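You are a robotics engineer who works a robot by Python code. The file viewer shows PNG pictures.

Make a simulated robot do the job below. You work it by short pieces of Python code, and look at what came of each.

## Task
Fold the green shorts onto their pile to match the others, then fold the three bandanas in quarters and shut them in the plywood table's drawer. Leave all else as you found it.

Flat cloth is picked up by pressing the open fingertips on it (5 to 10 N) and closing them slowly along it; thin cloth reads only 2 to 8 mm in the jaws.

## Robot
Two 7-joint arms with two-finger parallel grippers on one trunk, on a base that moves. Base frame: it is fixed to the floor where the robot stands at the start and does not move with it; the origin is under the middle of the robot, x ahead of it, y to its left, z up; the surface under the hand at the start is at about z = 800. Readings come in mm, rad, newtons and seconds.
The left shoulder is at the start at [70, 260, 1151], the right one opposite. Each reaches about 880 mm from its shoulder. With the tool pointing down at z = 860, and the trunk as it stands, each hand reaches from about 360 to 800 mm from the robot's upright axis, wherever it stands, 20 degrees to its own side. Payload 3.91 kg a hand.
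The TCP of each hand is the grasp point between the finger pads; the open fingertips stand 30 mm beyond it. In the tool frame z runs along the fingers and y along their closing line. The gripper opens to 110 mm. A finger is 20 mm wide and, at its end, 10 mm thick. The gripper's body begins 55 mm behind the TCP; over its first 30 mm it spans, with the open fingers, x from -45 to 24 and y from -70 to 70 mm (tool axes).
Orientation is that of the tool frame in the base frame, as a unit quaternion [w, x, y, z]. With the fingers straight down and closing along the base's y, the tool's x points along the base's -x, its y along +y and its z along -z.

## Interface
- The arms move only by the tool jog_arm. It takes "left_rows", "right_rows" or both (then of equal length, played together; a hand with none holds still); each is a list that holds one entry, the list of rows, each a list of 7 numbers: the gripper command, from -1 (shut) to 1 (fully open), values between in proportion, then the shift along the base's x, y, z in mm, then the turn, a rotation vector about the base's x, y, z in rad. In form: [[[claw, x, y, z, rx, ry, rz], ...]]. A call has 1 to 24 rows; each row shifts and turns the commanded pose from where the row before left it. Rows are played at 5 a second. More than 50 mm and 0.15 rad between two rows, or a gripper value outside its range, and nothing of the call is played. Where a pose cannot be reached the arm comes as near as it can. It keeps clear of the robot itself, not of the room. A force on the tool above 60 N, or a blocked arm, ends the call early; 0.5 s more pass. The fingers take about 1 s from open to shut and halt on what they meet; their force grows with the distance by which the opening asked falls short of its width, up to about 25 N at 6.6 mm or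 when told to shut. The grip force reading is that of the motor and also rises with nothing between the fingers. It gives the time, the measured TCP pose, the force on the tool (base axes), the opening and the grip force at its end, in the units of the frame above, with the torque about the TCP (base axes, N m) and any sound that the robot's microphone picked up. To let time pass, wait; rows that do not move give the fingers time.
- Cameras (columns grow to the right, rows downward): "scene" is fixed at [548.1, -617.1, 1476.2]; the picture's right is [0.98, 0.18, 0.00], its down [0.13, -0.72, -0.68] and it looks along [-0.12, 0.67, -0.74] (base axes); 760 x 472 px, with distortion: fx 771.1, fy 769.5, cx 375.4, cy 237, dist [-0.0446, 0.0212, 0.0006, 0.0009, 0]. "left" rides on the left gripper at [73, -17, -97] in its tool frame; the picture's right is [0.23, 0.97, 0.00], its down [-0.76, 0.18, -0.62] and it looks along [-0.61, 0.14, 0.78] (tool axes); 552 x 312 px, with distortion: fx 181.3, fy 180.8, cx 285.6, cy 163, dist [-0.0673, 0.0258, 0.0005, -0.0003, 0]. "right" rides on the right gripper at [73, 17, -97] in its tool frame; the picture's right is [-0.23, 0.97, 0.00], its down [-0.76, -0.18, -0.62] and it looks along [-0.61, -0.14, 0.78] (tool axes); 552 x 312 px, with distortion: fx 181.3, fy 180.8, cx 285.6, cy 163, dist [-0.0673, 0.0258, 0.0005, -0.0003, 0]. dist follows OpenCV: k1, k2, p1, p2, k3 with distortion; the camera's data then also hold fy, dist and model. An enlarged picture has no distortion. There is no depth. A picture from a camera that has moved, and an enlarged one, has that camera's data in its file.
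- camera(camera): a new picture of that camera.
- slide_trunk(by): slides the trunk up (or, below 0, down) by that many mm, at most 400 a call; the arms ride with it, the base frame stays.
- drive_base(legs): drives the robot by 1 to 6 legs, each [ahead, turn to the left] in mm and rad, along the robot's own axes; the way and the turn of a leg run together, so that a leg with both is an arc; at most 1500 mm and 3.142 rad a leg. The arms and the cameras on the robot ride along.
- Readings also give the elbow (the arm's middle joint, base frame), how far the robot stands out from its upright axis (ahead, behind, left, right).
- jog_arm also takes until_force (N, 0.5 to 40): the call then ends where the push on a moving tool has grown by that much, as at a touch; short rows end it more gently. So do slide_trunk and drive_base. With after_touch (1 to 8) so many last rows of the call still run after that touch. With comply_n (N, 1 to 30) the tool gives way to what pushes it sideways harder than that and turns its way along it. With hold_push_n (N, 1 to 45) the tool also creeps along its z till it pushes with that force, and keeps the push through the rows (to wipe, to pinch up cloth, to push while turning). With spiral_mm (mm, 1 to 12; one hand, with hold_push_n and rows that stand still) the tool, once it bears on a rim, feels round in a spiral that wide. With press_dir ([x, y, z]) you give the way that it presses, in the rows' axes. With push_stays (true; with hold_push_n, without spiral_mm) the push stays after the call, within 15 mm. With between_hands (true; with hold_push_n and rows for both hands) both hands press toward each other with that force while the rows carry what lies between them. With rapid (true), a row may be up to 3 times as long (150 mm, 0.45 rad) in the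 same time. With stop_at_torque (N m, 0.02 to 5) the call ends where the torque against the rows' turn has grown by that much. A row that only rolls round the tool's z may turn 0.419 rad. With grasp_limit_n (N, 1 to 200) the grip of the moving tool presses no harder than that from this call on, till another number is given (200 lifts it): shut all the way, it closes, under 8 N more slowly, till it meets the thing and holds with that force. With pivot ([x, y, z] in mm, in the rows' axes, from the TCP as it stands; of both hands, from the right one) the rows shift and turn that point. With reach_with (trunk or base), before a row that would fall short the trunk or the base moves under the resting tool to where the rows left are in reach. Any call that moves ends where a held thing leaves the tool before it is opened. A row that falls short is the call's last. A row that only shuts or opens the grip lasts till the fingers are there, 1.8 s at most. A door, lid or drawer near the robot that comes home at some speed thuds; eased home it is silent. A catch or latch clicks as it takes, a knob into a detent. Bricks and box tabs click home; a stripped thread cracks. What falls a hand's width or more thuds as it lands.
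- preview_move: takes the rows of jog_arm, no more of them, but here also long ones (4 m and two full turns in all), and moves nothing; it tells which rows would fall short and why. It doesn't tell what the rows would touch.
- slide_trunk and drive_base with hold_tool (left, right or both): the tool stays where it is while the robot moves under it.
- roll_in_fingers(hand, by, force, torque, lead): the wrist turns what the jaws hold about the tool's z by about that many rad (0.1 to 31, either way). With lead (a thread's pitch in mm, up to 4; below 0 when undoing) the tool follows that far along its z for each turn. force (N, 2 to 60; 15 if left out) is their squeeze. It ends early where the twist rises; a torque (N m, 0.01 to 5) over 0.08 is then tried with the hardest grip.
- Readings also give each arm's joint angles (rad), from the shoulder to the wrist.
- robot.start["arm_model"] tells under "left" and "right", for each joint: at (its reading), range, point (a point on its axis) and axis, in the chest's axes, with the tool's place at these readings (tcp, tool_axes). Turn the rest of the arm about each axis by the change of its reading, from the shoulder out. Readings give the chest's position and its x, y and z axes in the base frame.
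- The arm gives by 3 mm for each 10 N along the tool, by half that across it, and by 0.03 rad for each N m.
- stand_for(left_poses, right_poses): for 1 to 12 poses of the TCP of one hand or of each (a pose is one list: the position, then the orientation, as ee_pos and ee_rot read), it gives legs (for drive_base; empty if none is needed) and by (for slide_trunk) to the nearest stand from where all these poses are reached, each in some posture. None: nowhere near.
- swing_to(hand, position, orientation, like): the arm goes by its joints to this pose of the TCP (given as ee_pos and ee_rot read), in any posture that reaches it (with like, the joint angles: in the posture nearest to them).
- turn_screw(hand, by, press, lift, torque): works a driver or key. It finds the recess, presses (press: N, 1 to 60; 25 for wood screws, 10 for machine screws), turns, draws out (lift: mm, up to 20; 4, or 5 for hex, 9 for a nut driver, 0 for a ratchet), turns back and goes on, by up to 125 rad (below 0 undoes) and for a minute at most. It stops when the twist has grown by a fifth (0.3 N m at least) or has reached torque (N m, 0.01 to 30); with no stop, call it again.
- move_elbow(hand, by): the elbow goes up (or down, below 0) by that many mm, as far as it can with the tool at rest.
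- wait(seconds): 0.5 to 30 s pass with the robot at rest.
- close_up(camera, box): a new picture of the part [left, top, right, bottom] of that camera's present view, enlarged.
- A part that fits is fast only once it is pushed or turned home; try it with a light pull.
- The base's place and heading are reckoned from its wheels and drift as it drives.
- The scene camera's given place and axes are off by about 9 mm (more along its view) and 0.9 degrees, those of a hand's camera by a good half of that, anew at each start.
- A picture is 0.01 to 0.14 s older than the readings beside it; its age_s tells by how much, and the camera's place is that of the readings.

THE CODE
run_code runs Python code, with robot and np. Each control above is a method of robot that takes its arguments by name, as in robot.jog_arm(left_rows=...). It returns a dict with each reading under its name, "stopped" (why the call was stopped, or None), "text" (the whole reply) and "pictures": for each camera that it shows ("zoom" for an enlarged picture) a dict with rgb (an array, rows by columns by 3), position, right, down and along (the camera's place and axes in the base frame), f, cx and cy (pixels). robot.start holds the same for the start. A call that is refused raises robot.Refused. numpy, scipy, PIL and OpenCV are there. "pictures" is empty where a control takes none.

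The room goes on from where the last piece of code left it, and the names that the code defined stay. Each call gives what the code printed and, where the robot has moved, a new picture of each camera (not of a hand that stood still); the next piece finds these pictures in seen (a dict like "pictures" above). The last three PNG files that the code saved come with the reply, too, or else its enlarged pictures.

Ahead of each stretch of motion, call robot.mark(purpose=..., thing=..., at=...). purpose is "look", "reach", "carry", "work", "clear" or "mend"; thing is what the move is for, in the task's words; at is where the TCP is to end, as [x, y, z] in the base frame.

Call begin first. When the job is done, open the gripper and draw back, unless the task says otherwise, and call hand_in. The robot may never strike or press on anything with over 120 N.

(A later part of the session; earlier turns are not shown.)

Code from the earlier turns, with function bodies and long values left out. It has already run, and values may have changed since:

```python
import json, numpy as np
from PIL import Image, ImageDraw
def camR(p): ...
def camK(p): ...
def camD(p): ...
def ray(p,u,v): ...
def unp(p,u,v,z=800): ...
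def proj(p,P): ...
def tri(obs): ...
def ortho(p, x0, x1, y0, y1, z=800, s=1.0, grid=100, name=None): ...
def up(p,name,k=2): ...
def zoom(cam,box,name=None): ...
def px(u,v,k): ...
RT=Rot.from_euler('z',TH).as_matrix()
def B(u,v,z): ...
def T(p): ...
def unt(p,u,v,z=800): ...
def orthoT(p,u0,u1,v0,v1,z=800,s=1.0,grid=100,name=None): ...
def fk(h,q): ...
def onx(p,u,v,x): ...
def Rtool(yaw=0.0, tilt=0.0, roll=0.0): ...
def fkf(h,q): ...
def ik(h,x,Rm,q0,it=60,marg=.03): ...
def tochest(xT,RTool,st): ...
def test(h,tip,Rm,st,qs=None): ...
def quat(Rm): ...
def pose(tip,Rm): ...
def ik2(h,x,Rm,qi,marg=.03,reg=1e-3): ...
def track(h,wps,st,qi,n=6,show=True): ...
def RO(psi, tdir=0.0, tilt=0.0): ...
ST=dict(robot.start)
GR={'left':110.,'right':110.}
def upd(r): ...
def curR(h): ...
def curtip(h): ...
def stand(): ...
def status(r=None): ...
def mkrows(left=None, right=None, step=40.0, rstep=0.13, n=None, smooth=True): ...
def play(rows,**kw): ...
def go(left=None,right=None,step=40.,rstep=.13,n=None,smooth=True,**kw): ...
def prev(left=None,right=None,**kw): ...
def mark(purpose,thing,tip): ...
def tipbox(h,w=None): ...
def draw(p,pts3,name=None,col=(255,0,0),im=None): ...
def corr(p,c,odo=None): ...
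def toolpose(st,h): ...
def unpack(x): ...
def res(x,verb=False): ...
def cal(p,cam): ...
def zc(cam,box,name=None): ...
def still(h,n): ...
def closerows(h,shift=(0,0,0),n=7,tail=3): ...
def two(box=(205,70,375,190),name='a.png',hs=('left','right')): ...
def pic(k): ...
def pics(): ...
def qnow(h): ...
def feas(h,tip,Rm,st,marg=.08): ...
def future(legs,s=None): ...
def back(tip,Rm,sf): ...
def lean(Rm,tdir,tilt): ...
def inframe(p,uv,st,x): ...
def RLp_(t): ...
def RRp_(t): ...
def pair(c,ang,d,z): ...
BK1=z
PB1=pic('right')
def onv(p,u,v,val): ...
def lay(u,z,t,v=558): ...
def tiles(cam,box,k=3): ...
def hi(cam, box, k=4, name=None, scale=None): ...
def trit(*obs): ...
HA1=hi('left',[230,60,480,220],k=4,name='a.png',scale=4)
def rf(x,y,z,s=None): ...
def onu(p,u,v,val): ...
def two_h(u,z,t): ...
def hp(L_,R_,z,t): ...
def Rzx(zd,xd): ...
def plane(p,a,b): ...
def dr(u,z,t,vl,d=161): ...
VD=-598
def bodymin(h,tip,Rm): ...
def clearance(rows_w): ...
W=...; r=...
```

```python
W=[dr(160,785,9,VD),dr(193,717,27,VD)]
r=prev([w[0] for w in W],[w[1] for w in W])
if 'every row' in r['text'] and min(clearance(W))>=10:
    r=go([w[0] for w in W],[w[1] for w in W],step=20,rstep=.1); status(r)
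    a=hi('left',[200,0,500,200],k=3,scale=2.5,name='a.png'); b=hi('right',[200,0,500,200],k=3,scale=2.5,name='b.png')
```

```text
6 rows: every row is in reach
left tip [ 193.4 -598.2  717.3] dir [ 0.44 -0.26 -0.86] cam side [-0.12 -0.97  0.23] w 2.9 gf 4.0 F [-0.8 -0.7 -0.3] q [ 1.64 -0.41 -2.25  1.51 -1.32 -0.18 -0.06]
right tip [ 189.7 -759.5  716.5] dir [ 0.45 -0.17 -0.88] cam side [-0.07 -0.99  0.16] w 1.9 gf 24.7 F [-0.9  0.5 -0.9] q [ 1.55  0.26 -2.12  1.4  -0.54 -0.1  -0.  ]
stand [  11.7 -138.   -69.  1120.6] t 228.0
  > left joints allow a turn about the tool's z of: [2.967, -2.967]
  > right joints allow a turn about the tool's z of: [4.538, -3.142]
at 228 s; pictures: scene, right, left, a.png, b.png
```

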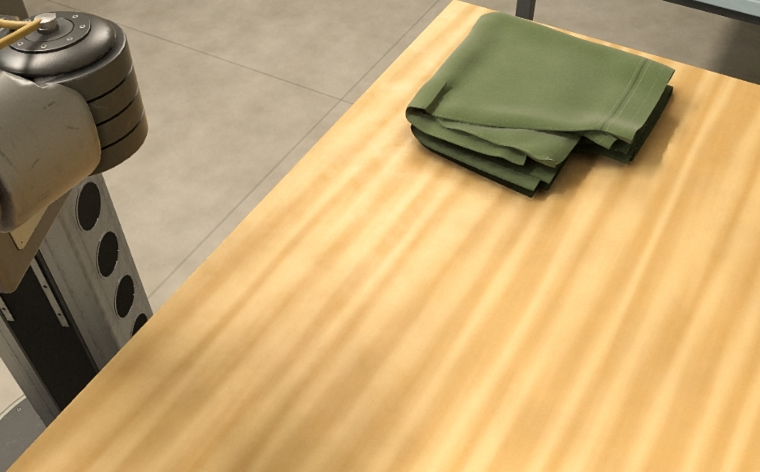

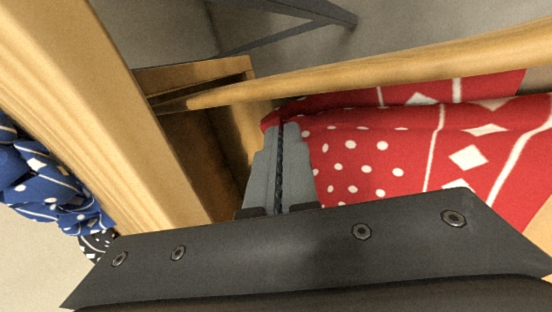

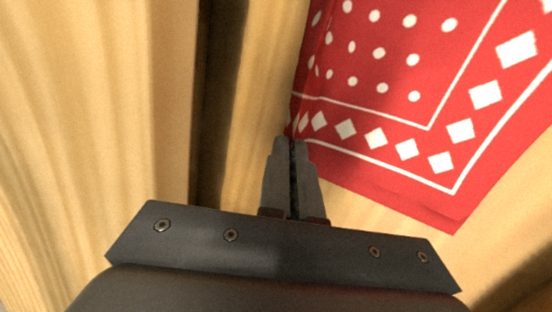

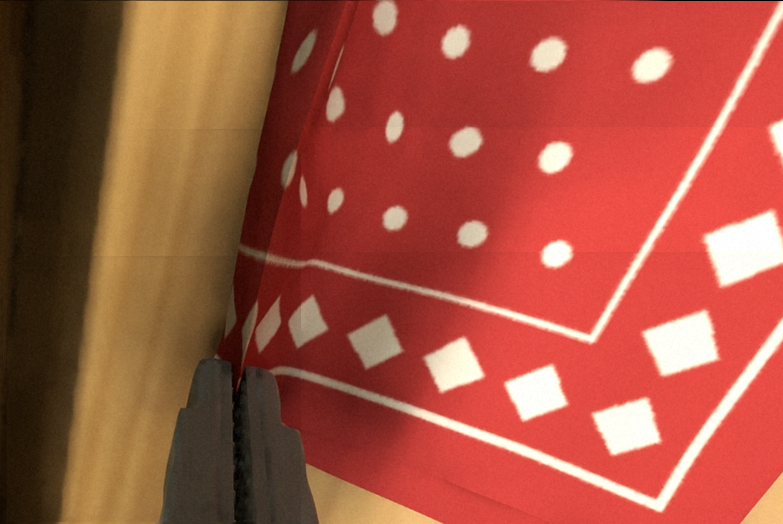

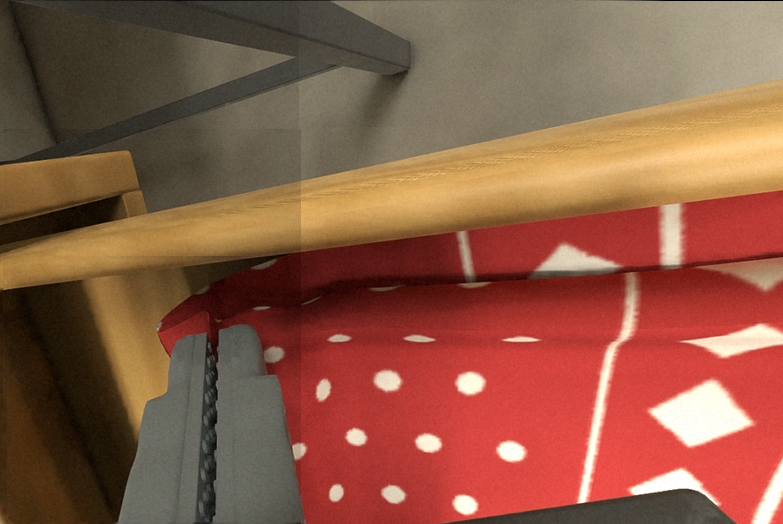

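```python
mark('clear','red bandana',(120,-760,900))
r=go([(None,None,26)],[(None,None,26)],n=3)
W=[dr(175,765,20,VD),dr(140,900,0,VD)]
r=prev([w[0] for w in W],[w[1] for w in W]); print(clearance(W))
if 'every row' in r['text'] and min(clearance(W))>=10:
    r=go([w[0]+(36,) for w in W],[w[1]+(36,) for w in W],step=30,rstep=.12); status(r)
C=pics()
c=orthoT(C['left'],-60,300,-830,-500,s=2,z=670,grid=50)
d=orthoT(C['right'],-60,300,-830,-500,s=2,z=670,grid=50)
Image.fromarray(np.hstack([c,d])).save('a.png')
```

```text
5 rows: every row is in reach
[13, 22]
left tip [ 140.3 -598.2  899.9] dir [ 0.   -0.26 -0.97] cam side [ 0.   -0.97  0.26] w 35.9 gf 0.1 F [-0.2  0.2 -0.4] q [ 1.95 -0.06 -1.8   1.83 -1.22  0.04 -0.04]
right tip [ 137.2 -758.4  899.7] dir [-0.   -0.17 -0.99] cam side [ 0.   -0.99  0.17] w 35.7 gf 0.2 F [0.2 0.1 0. ] q [ 1.99  0.07 -2.14  1.37 -1.14  0.34  0.09]
stand [  11.7 -138.   -69.  1119.6] t 231.5
  > left joints allow a turn about the tool's z of: [3.142, -2.967]
  > right joints allow a turn about the tool's z of: [2.967, -3.316]
at 231 s; pictures: scene, right, left, a.png
```

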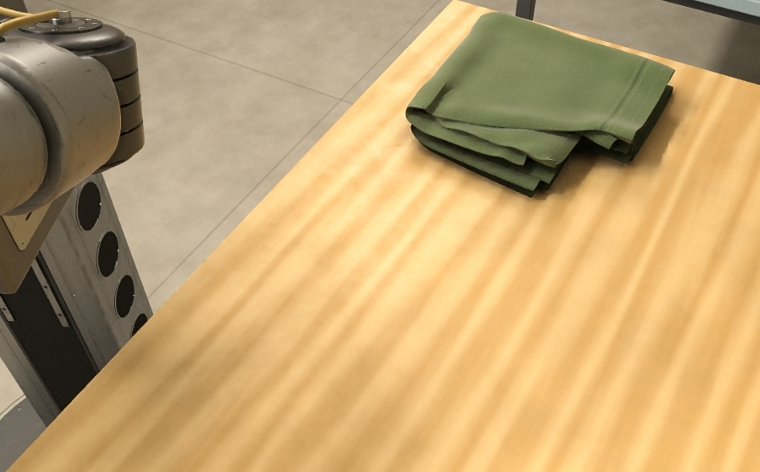

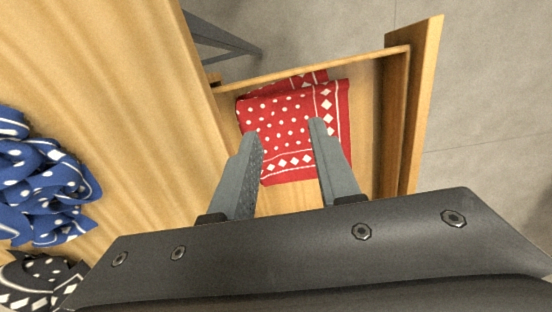

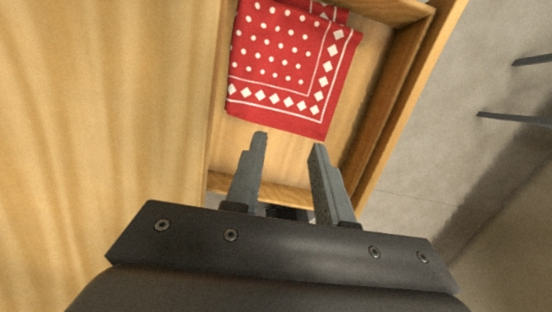

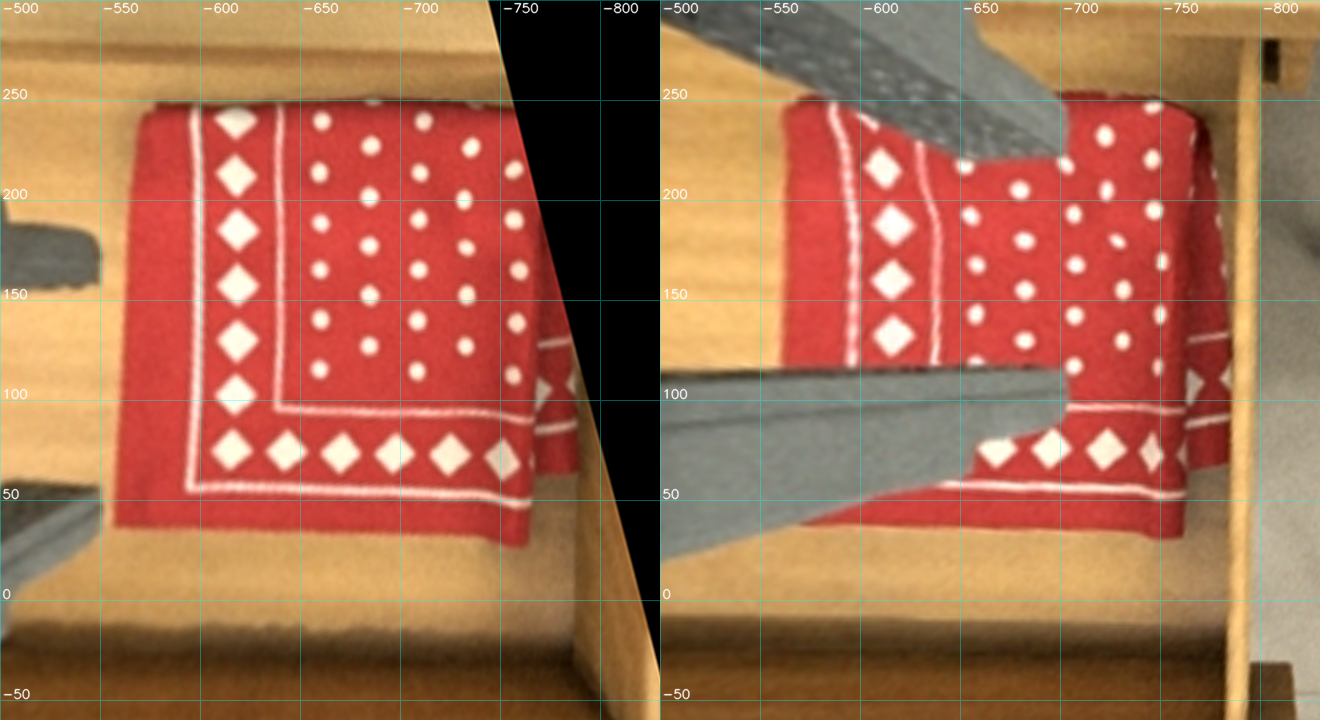

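```python
a=hi('right',[0,90,120,312],k=4,scale=5,name='a.png'); BL0=a
C=pics()
print(unt(C['right'],50,175,820),unt(C['right'],40,280,820))
Image.fromarray(np.array(PB1['rgb']).astype(np.uint8)[0:200,270:400]).resize((650,1000),Image.LANCZOS).save('b.png')
```

```text
[ 501.73727999 -747.1229156   820.        ] [ 772.96920533 -513.00448972  820.        ]
at 231 s; pictures: a.png, b.png
```

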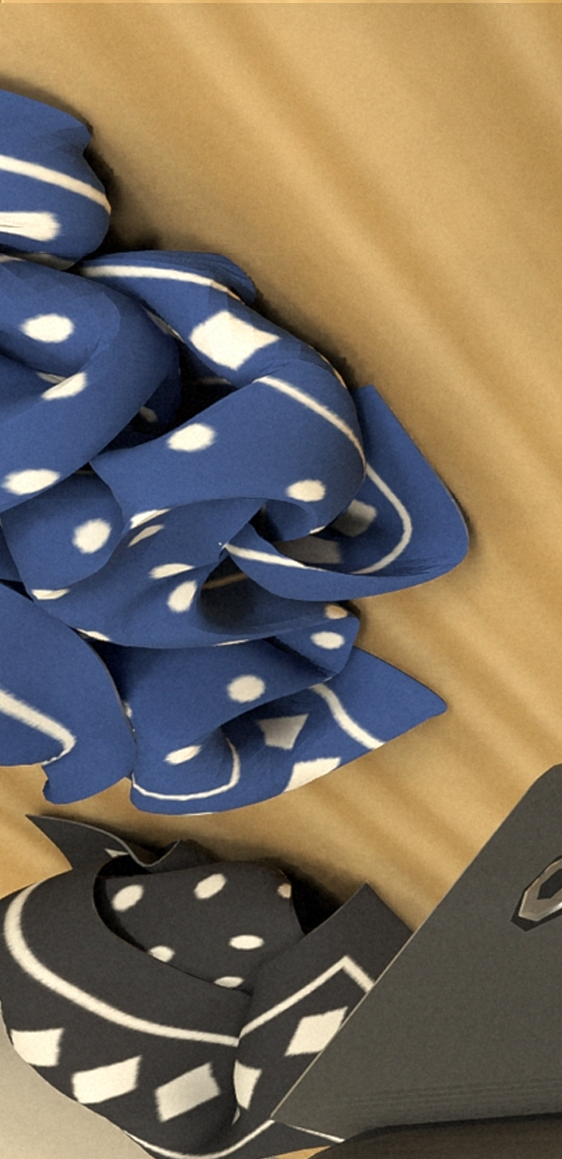

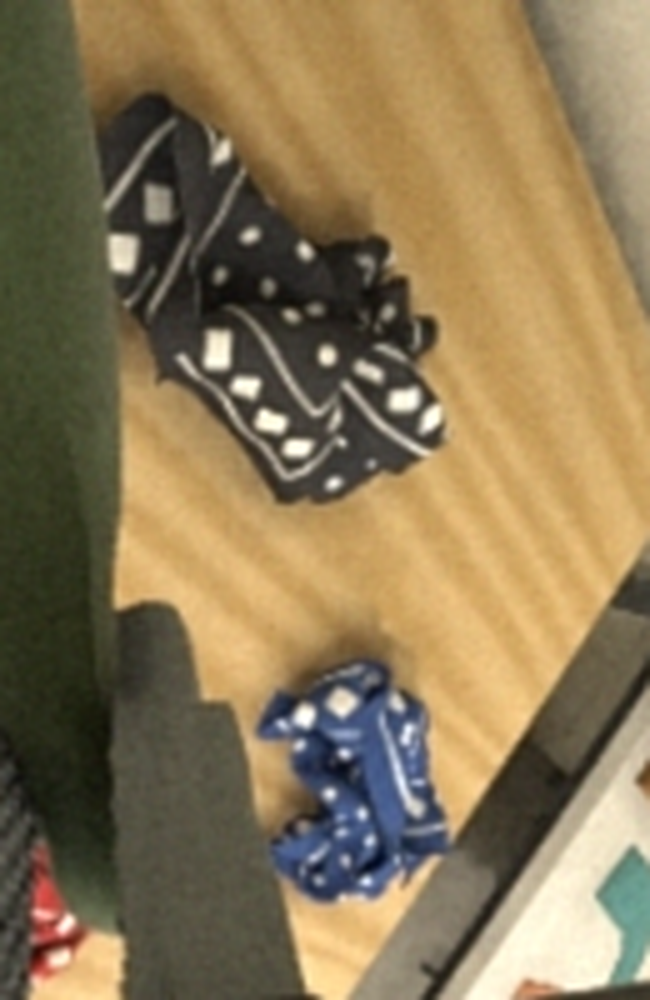

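```python
RED_OK=True
mark('reach','black bandana',(705,-505,820))
r=upd(robot.drive_base(legs=[[0,np.radians(68)]])); status(r)
K0=hi('right',[300,0,552,200],k=3,scale=3,name='b.png')
wr=[((740,-480,950),RO(180,0,22),40)]
r=prev(None,wr)
```

```text
left tip [ 486.7 -188.3  900.5] dir [ 0.24 -0.09 -0.97] cam side [ 0.9  -0.36  0.26] w 35.9 gf 0.1 F [ 0.  -0.4 -0.4] q [ 1.95 -0.06 -1.8   1.83 -1.22  0.04 -0.04]
right tip [ 634.2 -251.1  899.8] dir [ 0.16 -0.06 -0.99] cam side [ 0.92 -0.36  0.17] w 35.7 gf 0.0 F [0.1 0.5 0.4] q [ 1.99  0.07 -2.14  1.37 -1.14  0.34  0.09]
stand [ 8.1000e+00 -1.3720e+02 -7.0000e-01  1.1196e+03] t 234.9
7 rows: every row is in reach
at 235 s; pictures: scene, right, left, b.png
```

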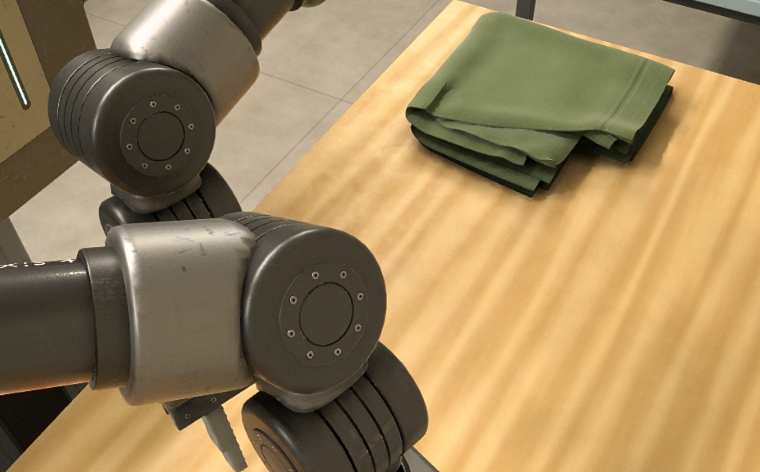

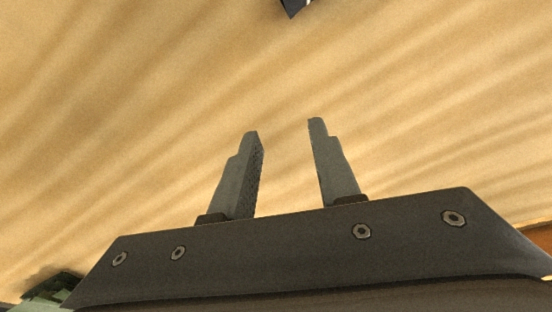

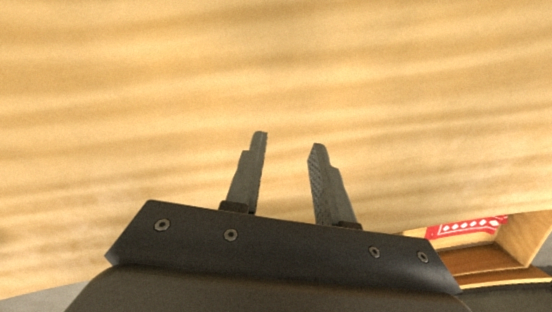

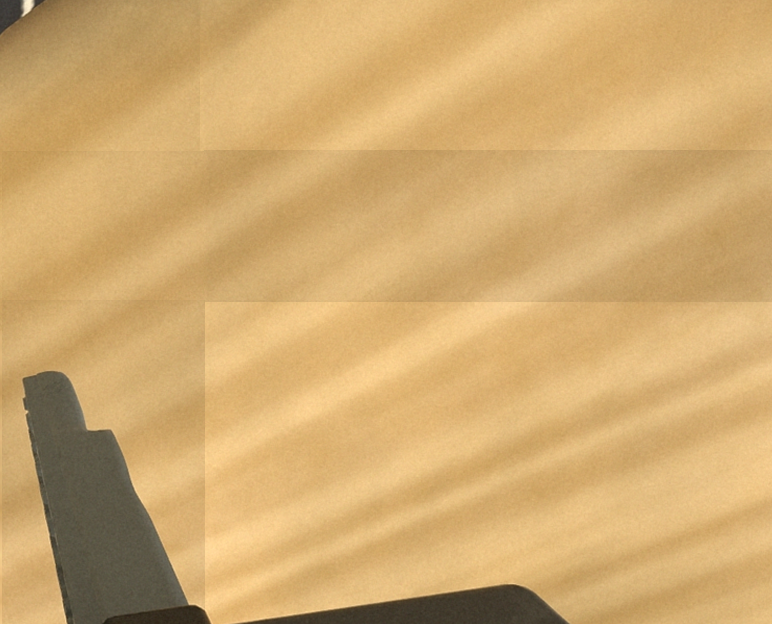

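```python
RK=RO(135,-45,22)
wr=[((690,-478,925),RK,40)]
r=prev(None,wr)
if 'every row' in r['text']:
    r=go(None,wr,step=42,rstep=.14); status(r)
K1=hi('right',[90,10,400,215],k=4,scale=4,name='a.png')
```

```text
6 rows: every row is in reach
left tip [ 486.8 -187.6  900.5] dir [ 0.24 -0.09 -0.97] cam side [ 0.9  -0.36  0.26] w 35.9 gf 0.0 F [ 0.2 -0.6 -0.3] q [ 1.95 -0.06 -1.8   1.83 -1.22  0.04 -0.04]
right tip [ 689.4 -477.5  925.5] dir [ 0.27 -0.27 -0.93] cam side [ 0.66 -0.65  0.38] w 38.9 gf 0.0 F [0.3 0.7 0.8] q [ 2.03  0.35 -2.3   1.31 -1.18  0.17  0.11]
stand [ 8.1000e+00 -1.3720e+02 -8.0000e-01  1.1197e+03] t 236.8
  > right joints allow a turn about the tool's z of: [2.967, -3.142]
at 237 s; pictures: scene, right, a.png
```

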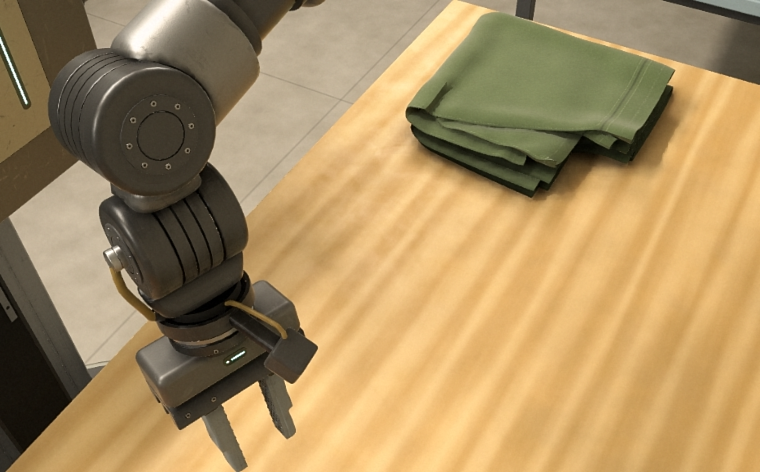

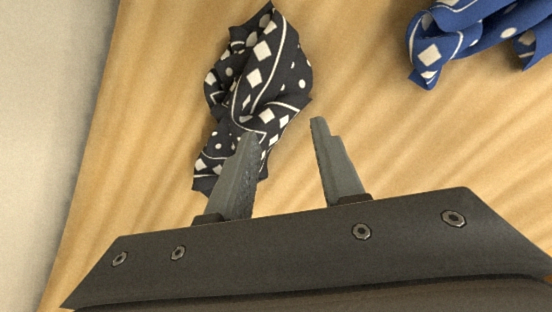

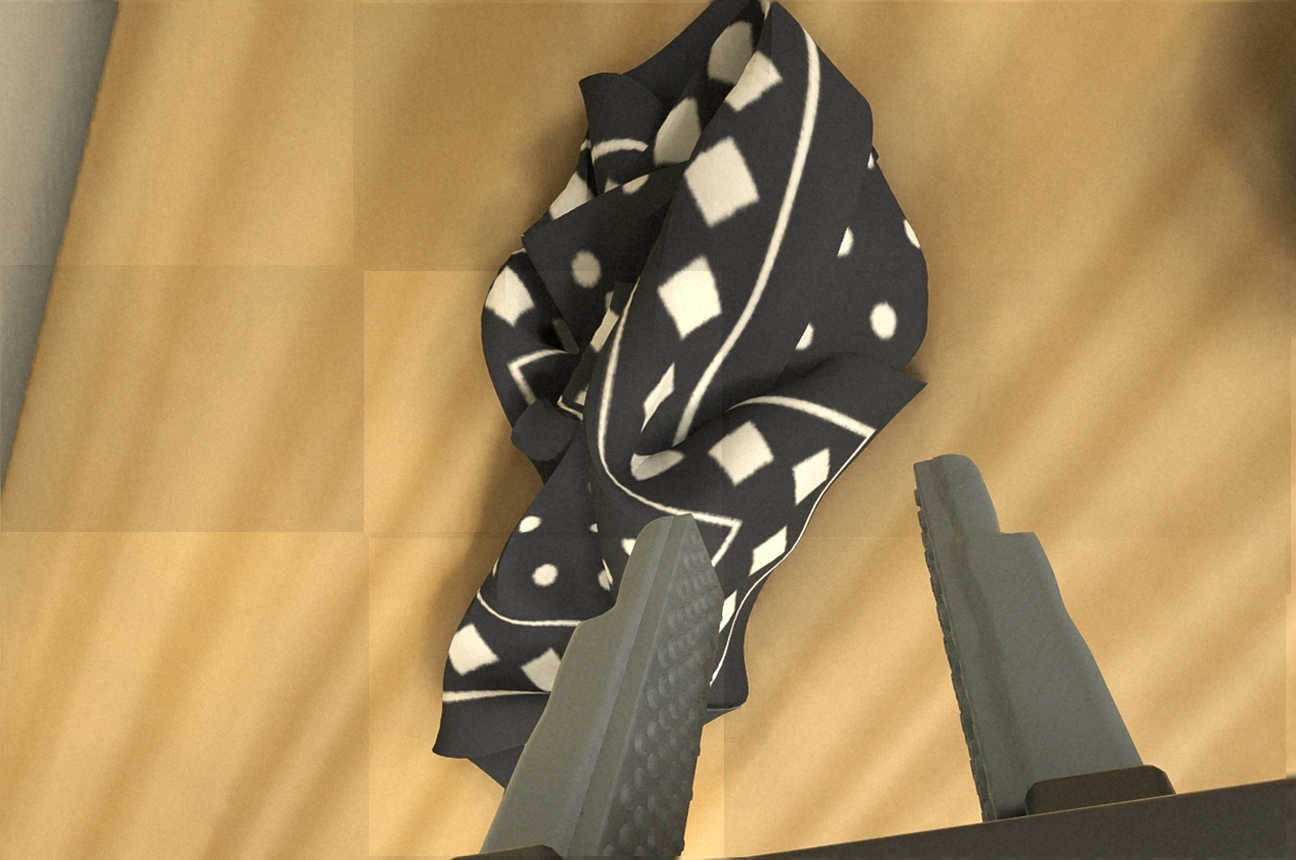

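```python
for n,a,b,c,d in (('tip',(927,384),(367,884),(808,294),(372,287)),('line',(873,433),(345,962),(838,270),(376,271)),('inner',(738,524),None,(934,210),(404,247))):
    if b: print(n,'K1+BL0',trit((K1,*a),(BL0,*b)))
    print(n,'K1+HA1',trit((K1,*a),(HA1,*c)),'K1+BK1',trit((K1,*a),(BK1,*d)),'HA1+BK1',trit((HA1,*c),(BK1,*d)))
    print([unt(K1,*a,z_).round(0) for z_ in (810,830,850)])
```

```text
tip K1+BL0 (array([ 686.8, -522.5,  793.5]), array([4.5, 4.5]))
tip K1+HA1 (array([ 681.1, -519.3,  805. ]), array([4.3, 4.3])) K1+BK1 (array([ 687.2, -516.9,  803.5]), array([2.3, 2.3])) HA1+BK1 (array([ 681.7, -514.4,  807.8]), array([6.6, 6.6]))
[array([ 685., -517.,  810.]), array([ 686., -516.,  830.]), array([ 686., -515.,  850.])]
line K1+BL0 (array([ 693.2, -499.7,  815. ]), array([4.4, 4.4]))
line K1+HA1 (array([ 687.6, -497.4,  823.8]), array([3.8, 3.8])) K1+BK1 (array([ 694.4, -494.6,  820.6]), array([3.4, 3.4])) HA1+BK1 (array([ 688.1, -489.5,  828. ]), array([7.3, 7.3]))
[array([ 691., -496.,  810.]), array([ 691., -496.,  830.]), array([ 691., -497.,  850.])]
inner K1+HA1 (array([ 705. , -459.3,  864.5]), array([3.6, 3.6])) K1+BK1 (array([ 708.4, -459.5,  873.3]), array([1., 1.])) HA1+BK1 (array([ 718.5, -485.7,  847.5]), array([3.6, 3.6]))
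[array([ 713., -446.,  810.]), array([ 711., -450.,  830.]), array([ 710., -455.,  850.])]
at 237 s; pictures: none, as the robot has not moved
```

```python
RK=RO(158,-22,10)
wr=[((680,-514,865),RK,40),((686,-518,810),RK,40)]
r=prev(None,wr)
if 'every row' in r['text']:
    r=go(None,wr,step=20)
    r=play({'right':still('right',5)},hold_push_n=5,push_stays=True); status(r)
z=zc('right',[205,60,375,170],'a.png')
```

```text
5 rows: every row is in reach
left tip [ 486.7 -188.   900.6] dir [ 0.24 -0.09 -0.97] cam side [ 0.9  -0.36  0.26] w 35.9 gf 0.2 F [ 0.1 -0.4 -0.3] q [ 1.95 -0.06 -1.8   1.83 -1.22  0.04 -0.04]
right tip [ 687.3 -518.7  802.5] dir [ 0.16 -0.07 -0.98] cam side [ 0.91 -0.37  0.17] w 38.9 gf 0.0 F [0.1 0.  3.2] q [ 1.75  0.48 -2.19  1.09 -1.06  0.24 -0.53]
stand [ 8.1000e+00 -1.3720e+02 -8.0000e-01  1.1197e+03] t 240.1
  > right joints allow a turn about the tool's z of: [3.84, -2.618]
at 240 s; pictures: scene, right, a.png
```

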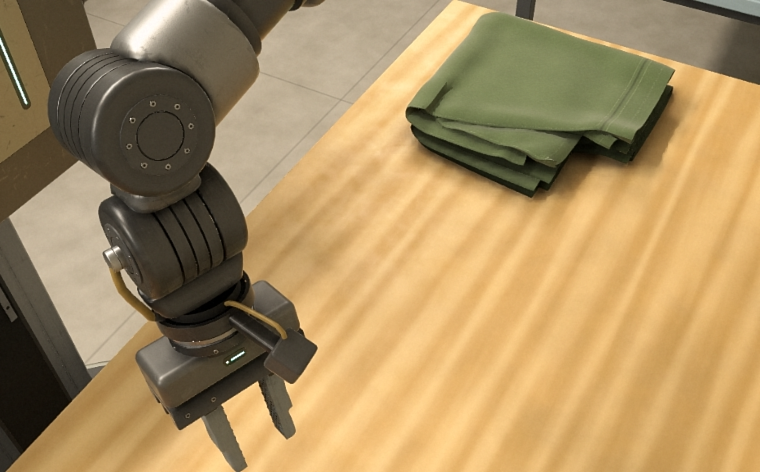

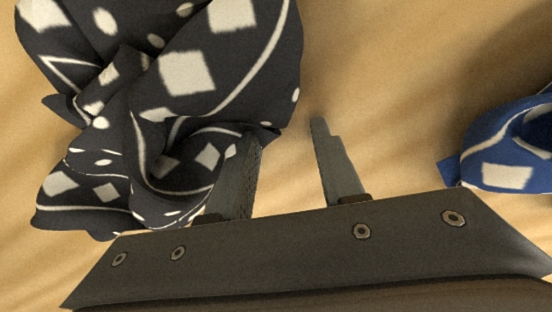

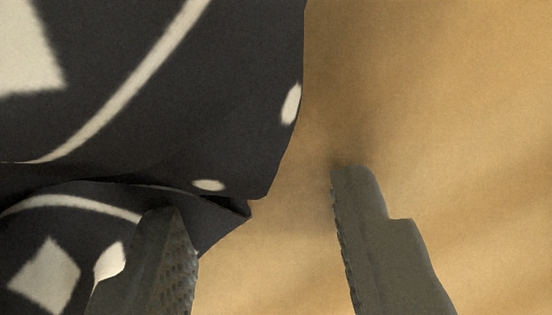

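```python
z=zc('right',[235,100,327,152]); im=np.array(z['rgb']).astype(float); im=(255*(im/255)**.55).astype(np.uint8); Image.fromarray(im).resize((1104,630),Image.LANCZOS).save('a.png')
Rm=curR('right');t=curtip('right')
z0=zc('right',[205,60,375,170])
for z_ in (801,808,815): print(z_,[((unt(z0,*q,z_)-t)@Rm).round(0) for q in [(250,213),(203,257),(265,198)]])
```

```text
801 [array([ 2., -3.,  2.]), array([ -7., -19.,   0.]), array([6., 2., 2.])]
808 [array([ 6., -2., -5.]), array([ -3., -17.,  -6.]), array([ 9.,  3., -4.])]
815 [array([  9.,  -1., -11.]), array([  1., -15., -13.]), array([ 12.,   3., -11.])]
at 240 s; pictures: a.png
```

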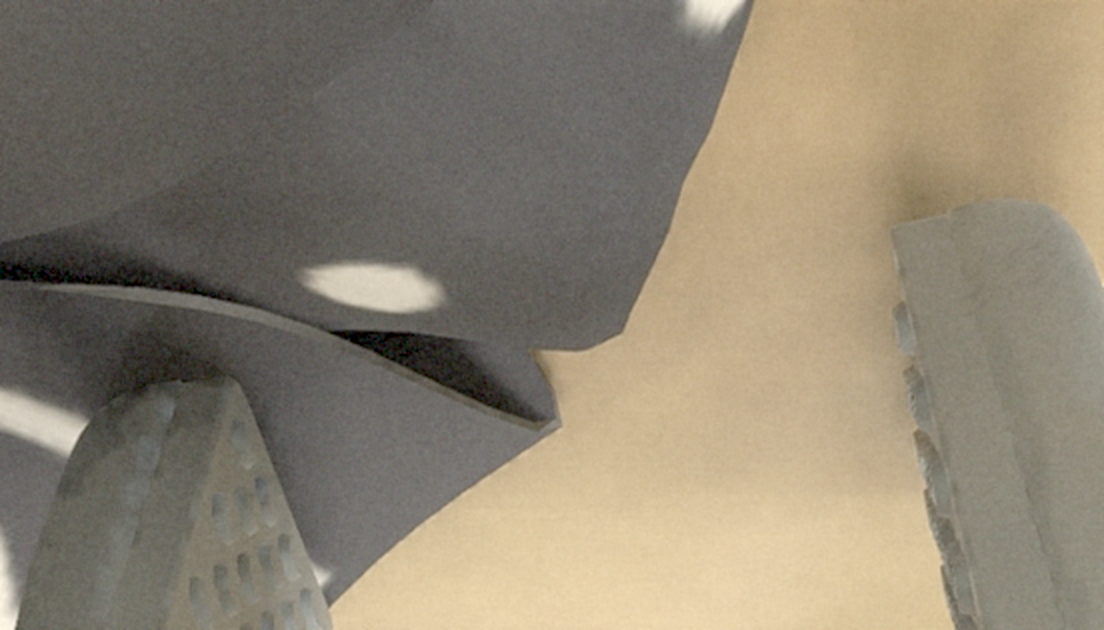

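```python
mark('work','black bandana',(672,-513,802))
d=-16*np.array([Rm[0,0],Rm[1,0],0])/np.hypot(Rm[0,0],Rm[1,0])
rows=[[GR['right']/55-1,*map(float,RT@d/4),0,0,0] for _ in range(4)]
r=play({'right':rows+still('right',1)},hold_push_n=5,push_stays=True); status(r)
def bright(z,name,g=.55,k=2):
    im=np.array(z['rgb']).astype(float); im=(255*(im/255)**g).astype(np.uint8); Image.fromarray(im).resize((int(im.shape[1]*k),int(im.shape[0]*k)),Image.LANCZOS).save(name)
z=zc('right',[220,85,350,160]); bright(z,'a.png')
```

```text
left tip [ 486.5 -187.8  900.6] dir [ 0.24 -0.09 -0.97] cam side [ 0.9  -0.36  0.26] w 35.9 gf 0.1 F [ 0.1 -0.3 -0.4] q [ 1.95 -0.06 -1.8   1.83 -1.22  0.04 -0.04]
right tip [ 673.8 -512.6  802.3] dir [ 0.17 -0.06 -0.98] cam side [ 0.91 -0.37  0.18] w 38.9 gf 0.3 F [1.6 0.3 6.1] q [ 1.77  0.52 -2.17  1.19 -1.07  0.18 -0.48]
stand [ 8.1000e+00 -1.3720e+02 -8.0000e-01  1.1197e+03] t 241.3
  > right joints allow a turn about the tool's z of: [3.665, -2.618]
at 241 s; pictures: scene, right, a.png
```

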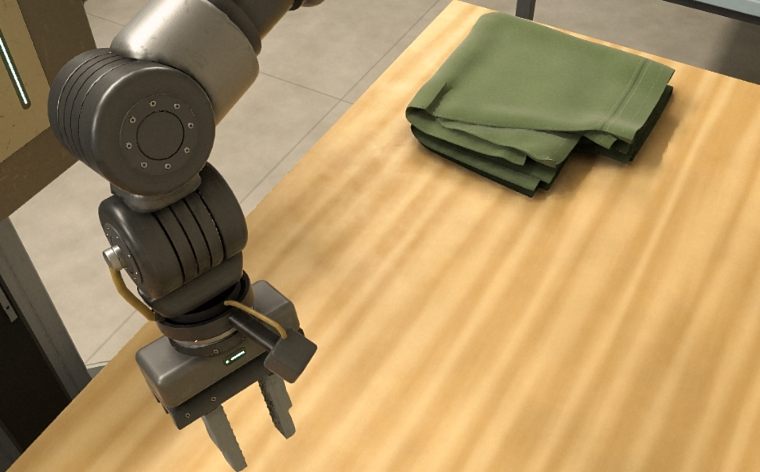

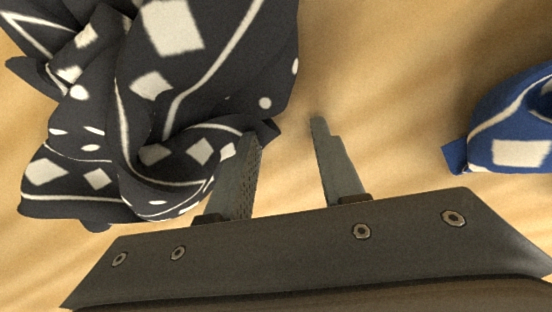

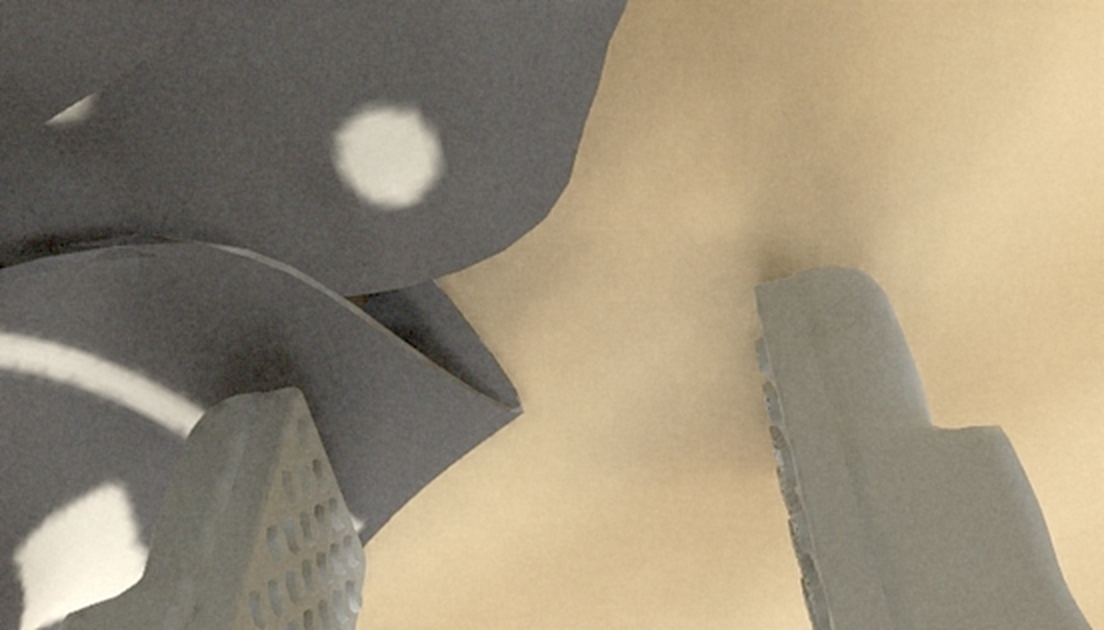

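```python
Rm=curR('right'); d=-14*np.array([Rm[0,1],Rm[1,1],0]); print(d)
r=play({'right':closerows('right',d,n=6,tail=4)},hold_push_n=5); status(r)
z=zc('right',[220,85,350,160]); bright(z,'a.png')
t=curtip('right')
r=go(None,[(t+[-25,10,60],)],step=18); status(r)
z=zc('right',[180,50,380,170]); bright(z,'b.png')
```

```text
[ 5.30398804 12.95611653 -0.        ]
left tip [ 486.5 -188.   900.7] dir [ 0.24 -0.09 -0.97] cam side [ 0.9  -0.36  0.26] w 35.9 gf 0.0 F [ 0.1 -0.6 -0.4] q [ 1.95 -0.06 -1.8   1.83 -1.22  0.04 -0.04]
right tip [ 678.4 -499.4  802.3] dir [ 0.15 -0.06 -0.99] cam side [ 0.91 -0.37  0.17] w 0.0 gf 18.0 F [-0.1 -0.9  4.6] q [ 1.76  0.48 -2.17  1.16 -1.08  0.2  -0.48]
stand [ 8.1000e+00 -1.3720e+02 -8.0000e-01  1.1196e+03] t 243.5
  > right joints allow a turn about the tool's z of: [3.665, -2.618]
left tip [ 487.2 -188.   900.4] dir [ 0.24 -0.09 -0.97] cam side [ 0.9  -0.36  0.26] w 35.9 gf 0.0 F [ 0.2 -0.3 -0.5] q [ 1.95 -0.06 -1.8   1.83 -1.22  0.04 -0.04]
right tip [ 654.2 -489.7  859.6] dir [ 0.16 -0.07 -0.99] cam side [ 0.91 -0.37  0.17] w 0.0 gf 18.2 F [0.2 0.2 0. ] q [ 1.88  0.54 -2.12  1.34 -1.19  0.18 -0.4 ]
stand [ 8.1000e+00 -1.3720e+02 -8.0000e-01  1.1196e+03] t 244.9
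  > right joints allow a turn about the tool's z of: [3.491, -2.793]
at 245 s; pictures: scene, right, a.png, b.png
```

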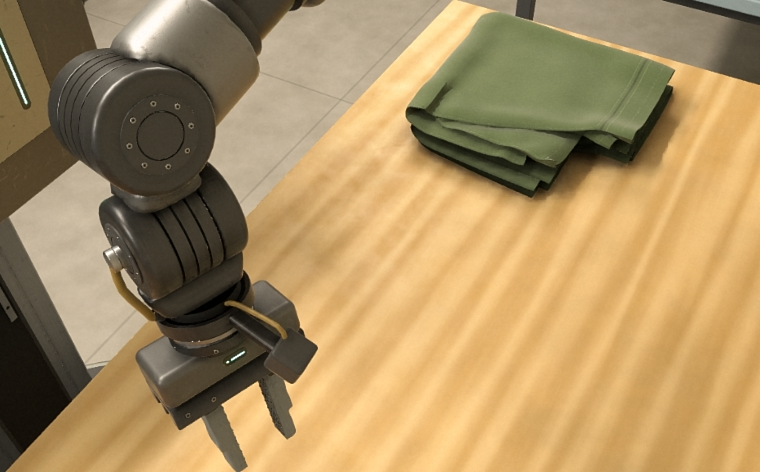

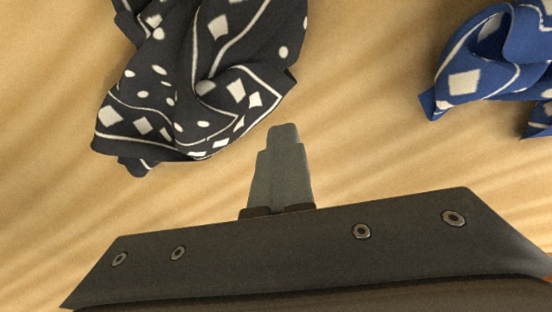

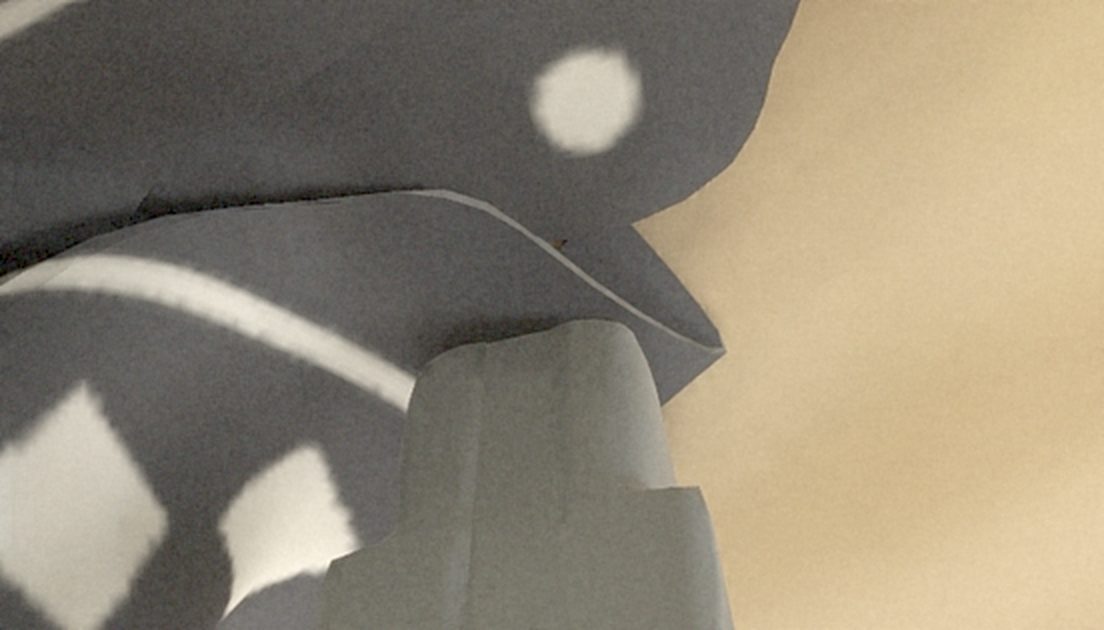

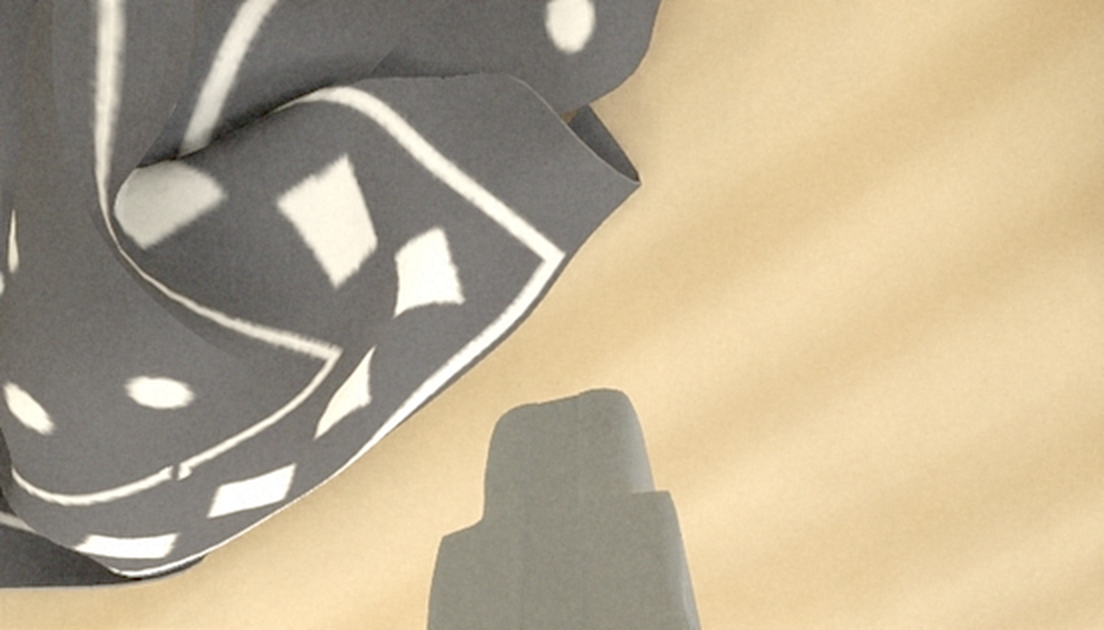

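```python
K2=z
def unz(p,q,z_): return unt(p,q[0]/2,q[1]/2,z_).round(0)
for n,q in (('tip',(638,183)),('flap',(593,105)),('line',(562,258)),('edge2',(450,375)),('d1',(428,275)),('d2',(328,222)),('inner',(338,352)),('hump',(620,88))):
    print(n,[unz(K2,q,z_) for z_ in (803,815,835,860)])
a=hi('right',[80,0,330,190],k=4,scale=4); bright(a,'a.png',g=.7,k=1)
```

```text
tip [array([ 675., -515.,  803.]), array([ 676., -515.,  815.]), array([ 678., -516.,  835.]), array([ 680., -517.,  860.])]
flap [array([ 690., -515.,  803.]), array([ 690., -516.,  815.]), array([ 690., -516.,  835.]), array([ 690., -517.,  860.])]
line [array([ 673., -496.,  803.]), array([ 674., -497.,  815.]), array([ 676., -500.,  835.]), array([ 678., -504.,  860.])]
edge2 [array([ 668., -464.,  803.]), array([ 669., -468.,  815.]), array([ 672., -474.,  835.]), array([ 675., -482.,  860.])]
d1 [array([ 685., -473.,  803.]), array([ 686., -476.,  815.]), array([ 686., -481.,  835.]), array([ 687., -488.,  860.])]
d2 [array([ 703., -464.,  803.]), array([ 703., -468.,  815.]), array([ 701., -474.,  835.]), array([ 699., -482.,  860.])]
inner [array([ 684., -449.,  803.]), array([ 685., -453.,  815.]), array([ 686., -461.,  835.]), array([ 686., -471.,  860.])]
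hump [array([ 690., -521.,  803.]), array([ 690., -521.,  815.]), array([ 690., -521.,  835.]), array([ 690., -521.,  860.])]
at 245 s; pictures: a.png
```

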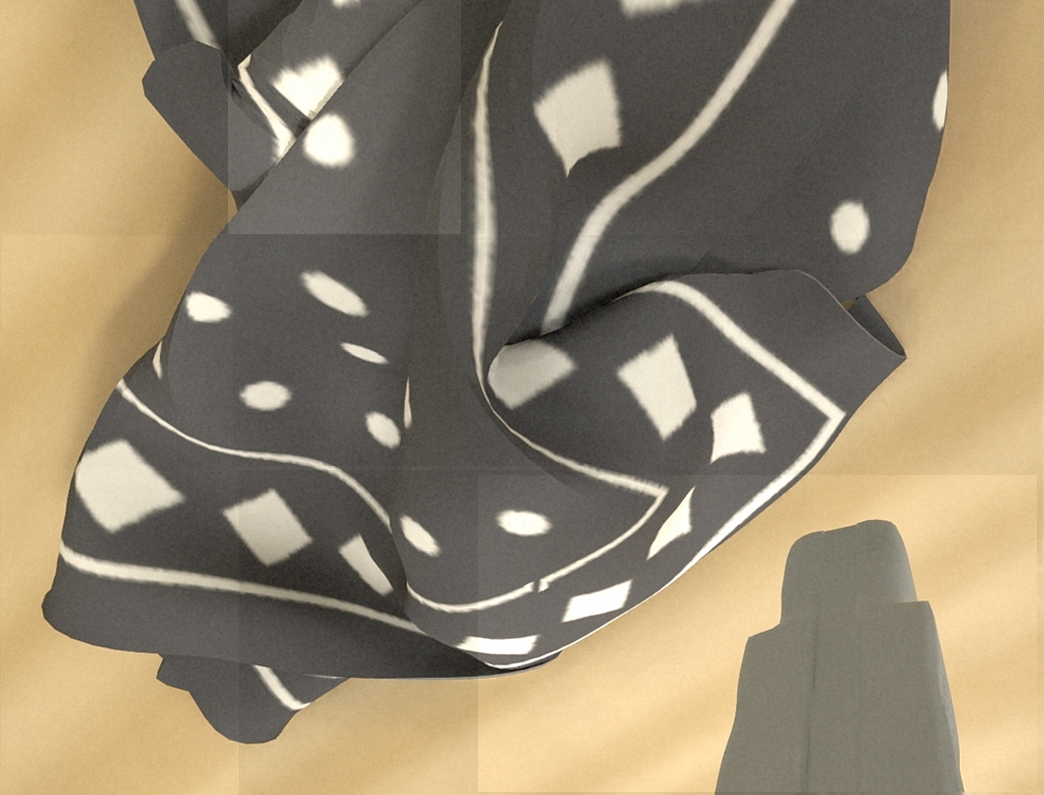

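```python
mark('mend','black bandana',(677,-493,802))
RK=RO(90,0,6)
wr=[((672,-492,845),RK,38),((676,-492,812),RK,38)]
r=prev(None,wr)
if 'every row' in r['text']:
    r=go(None,wr,step=18,rstep=.14)
    r=play({'right':still('right',6)},hold_push_n=7,push_stays=True); status(r); print(T(ST['right_torque']))
z=zc('right',[210,75,360,175]); bright(z,'a.png')
```

```text
10 rows: every row is in reach
left tip [ 486.2 -188.1  900.9] dir [ 0.24 -0.09 -0.97] cam side [ 0.9  -0.36  0.26] w 35.9 gf 0.1 F [ 0.1 -0.4 -0.3] q [ 1.95 -0.06 -1.8   1.83 -1.22  0.04 -0.04]
right tip [ 676.2 -491.8  802.5] dir [ 0.1   0.   -0.99] cam side [ 0. -1. -0.] w 38.0 gf 0.0 F [-1.4 -1.8  7.2] q [ 1.68  0.48 -1.98  1.02 -1.22  0.22  0.56]
stand [ 8.1000e+00 -1.3720e+02 -8.0000e-01  1.1201e+03] t 249.0
  > right joints allow a turn about the tool's z of: [2.618, -3.84]
[-0.04218311  0.20789561  0.01      ]
at 249 s; pictures: scene, right, a.png
```

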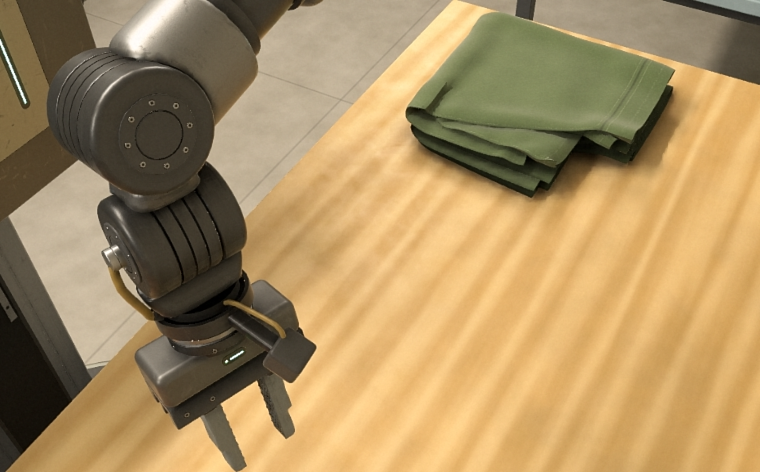

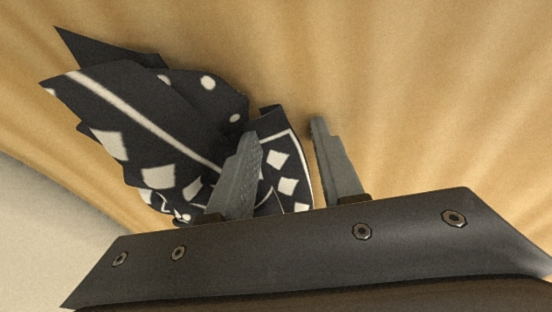

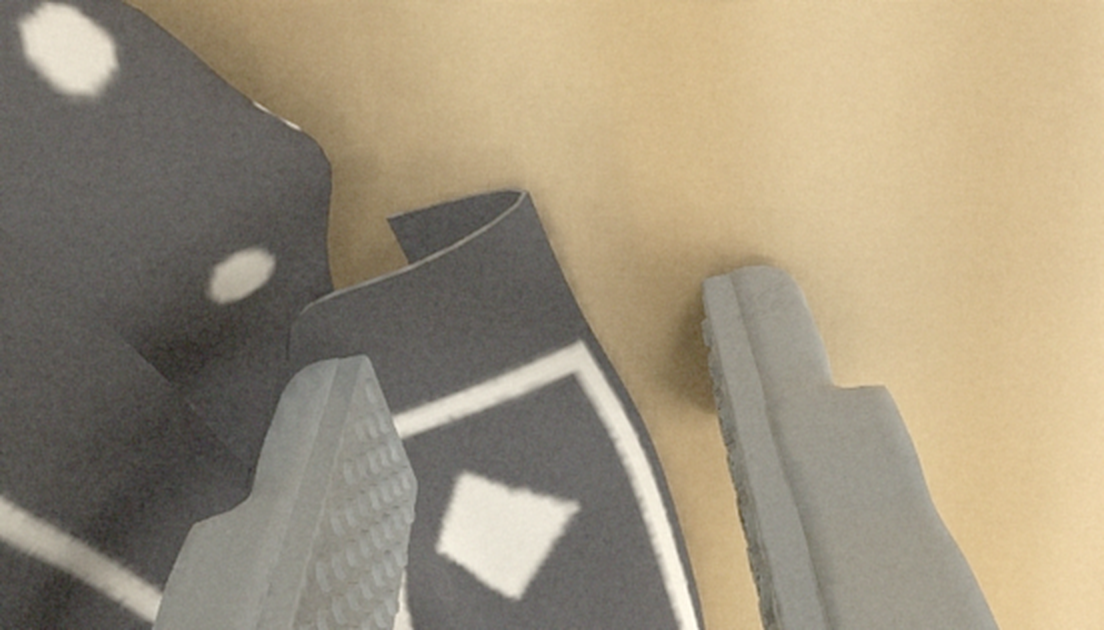

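```python
r=play({'right':closerows('right',(8,0,0),n=6,tail=4)},hold_push_n=7); status(r)
z=zc('right',[210,75,360,175]); bright(z,'a.png')
```

```text
left tip [ 486.3 -187.8  900.9] dir [ 0.24 -0.09 -0.97] cam side [ 0.9  -0.36  0.26] w 35.9 gf 0.0 F [-0.  -0.5 -0.4] q [ 1.95 -0.06 -1.8   1.83 -1.22  0.04 -0.04]
right tip [ 685.4 -490.9  800.7] dir [ 0.11  0.   -0.99] cam side [ 0. -1. -0.] w 1.7 gf 25.2 F [-1.6  0.3  6.1] q [ 1.67  0.46 -1.99  0.97 -1.21  0.23  0.54]
stand [ 8.100e+00 -1.372e+02 -8.000e-01  1.120e+03] t 251.2
  > right joints allow a turn about the tool's z of: [2.618, -3.84]
at 251 s; pictures: scene, right, a.png
```

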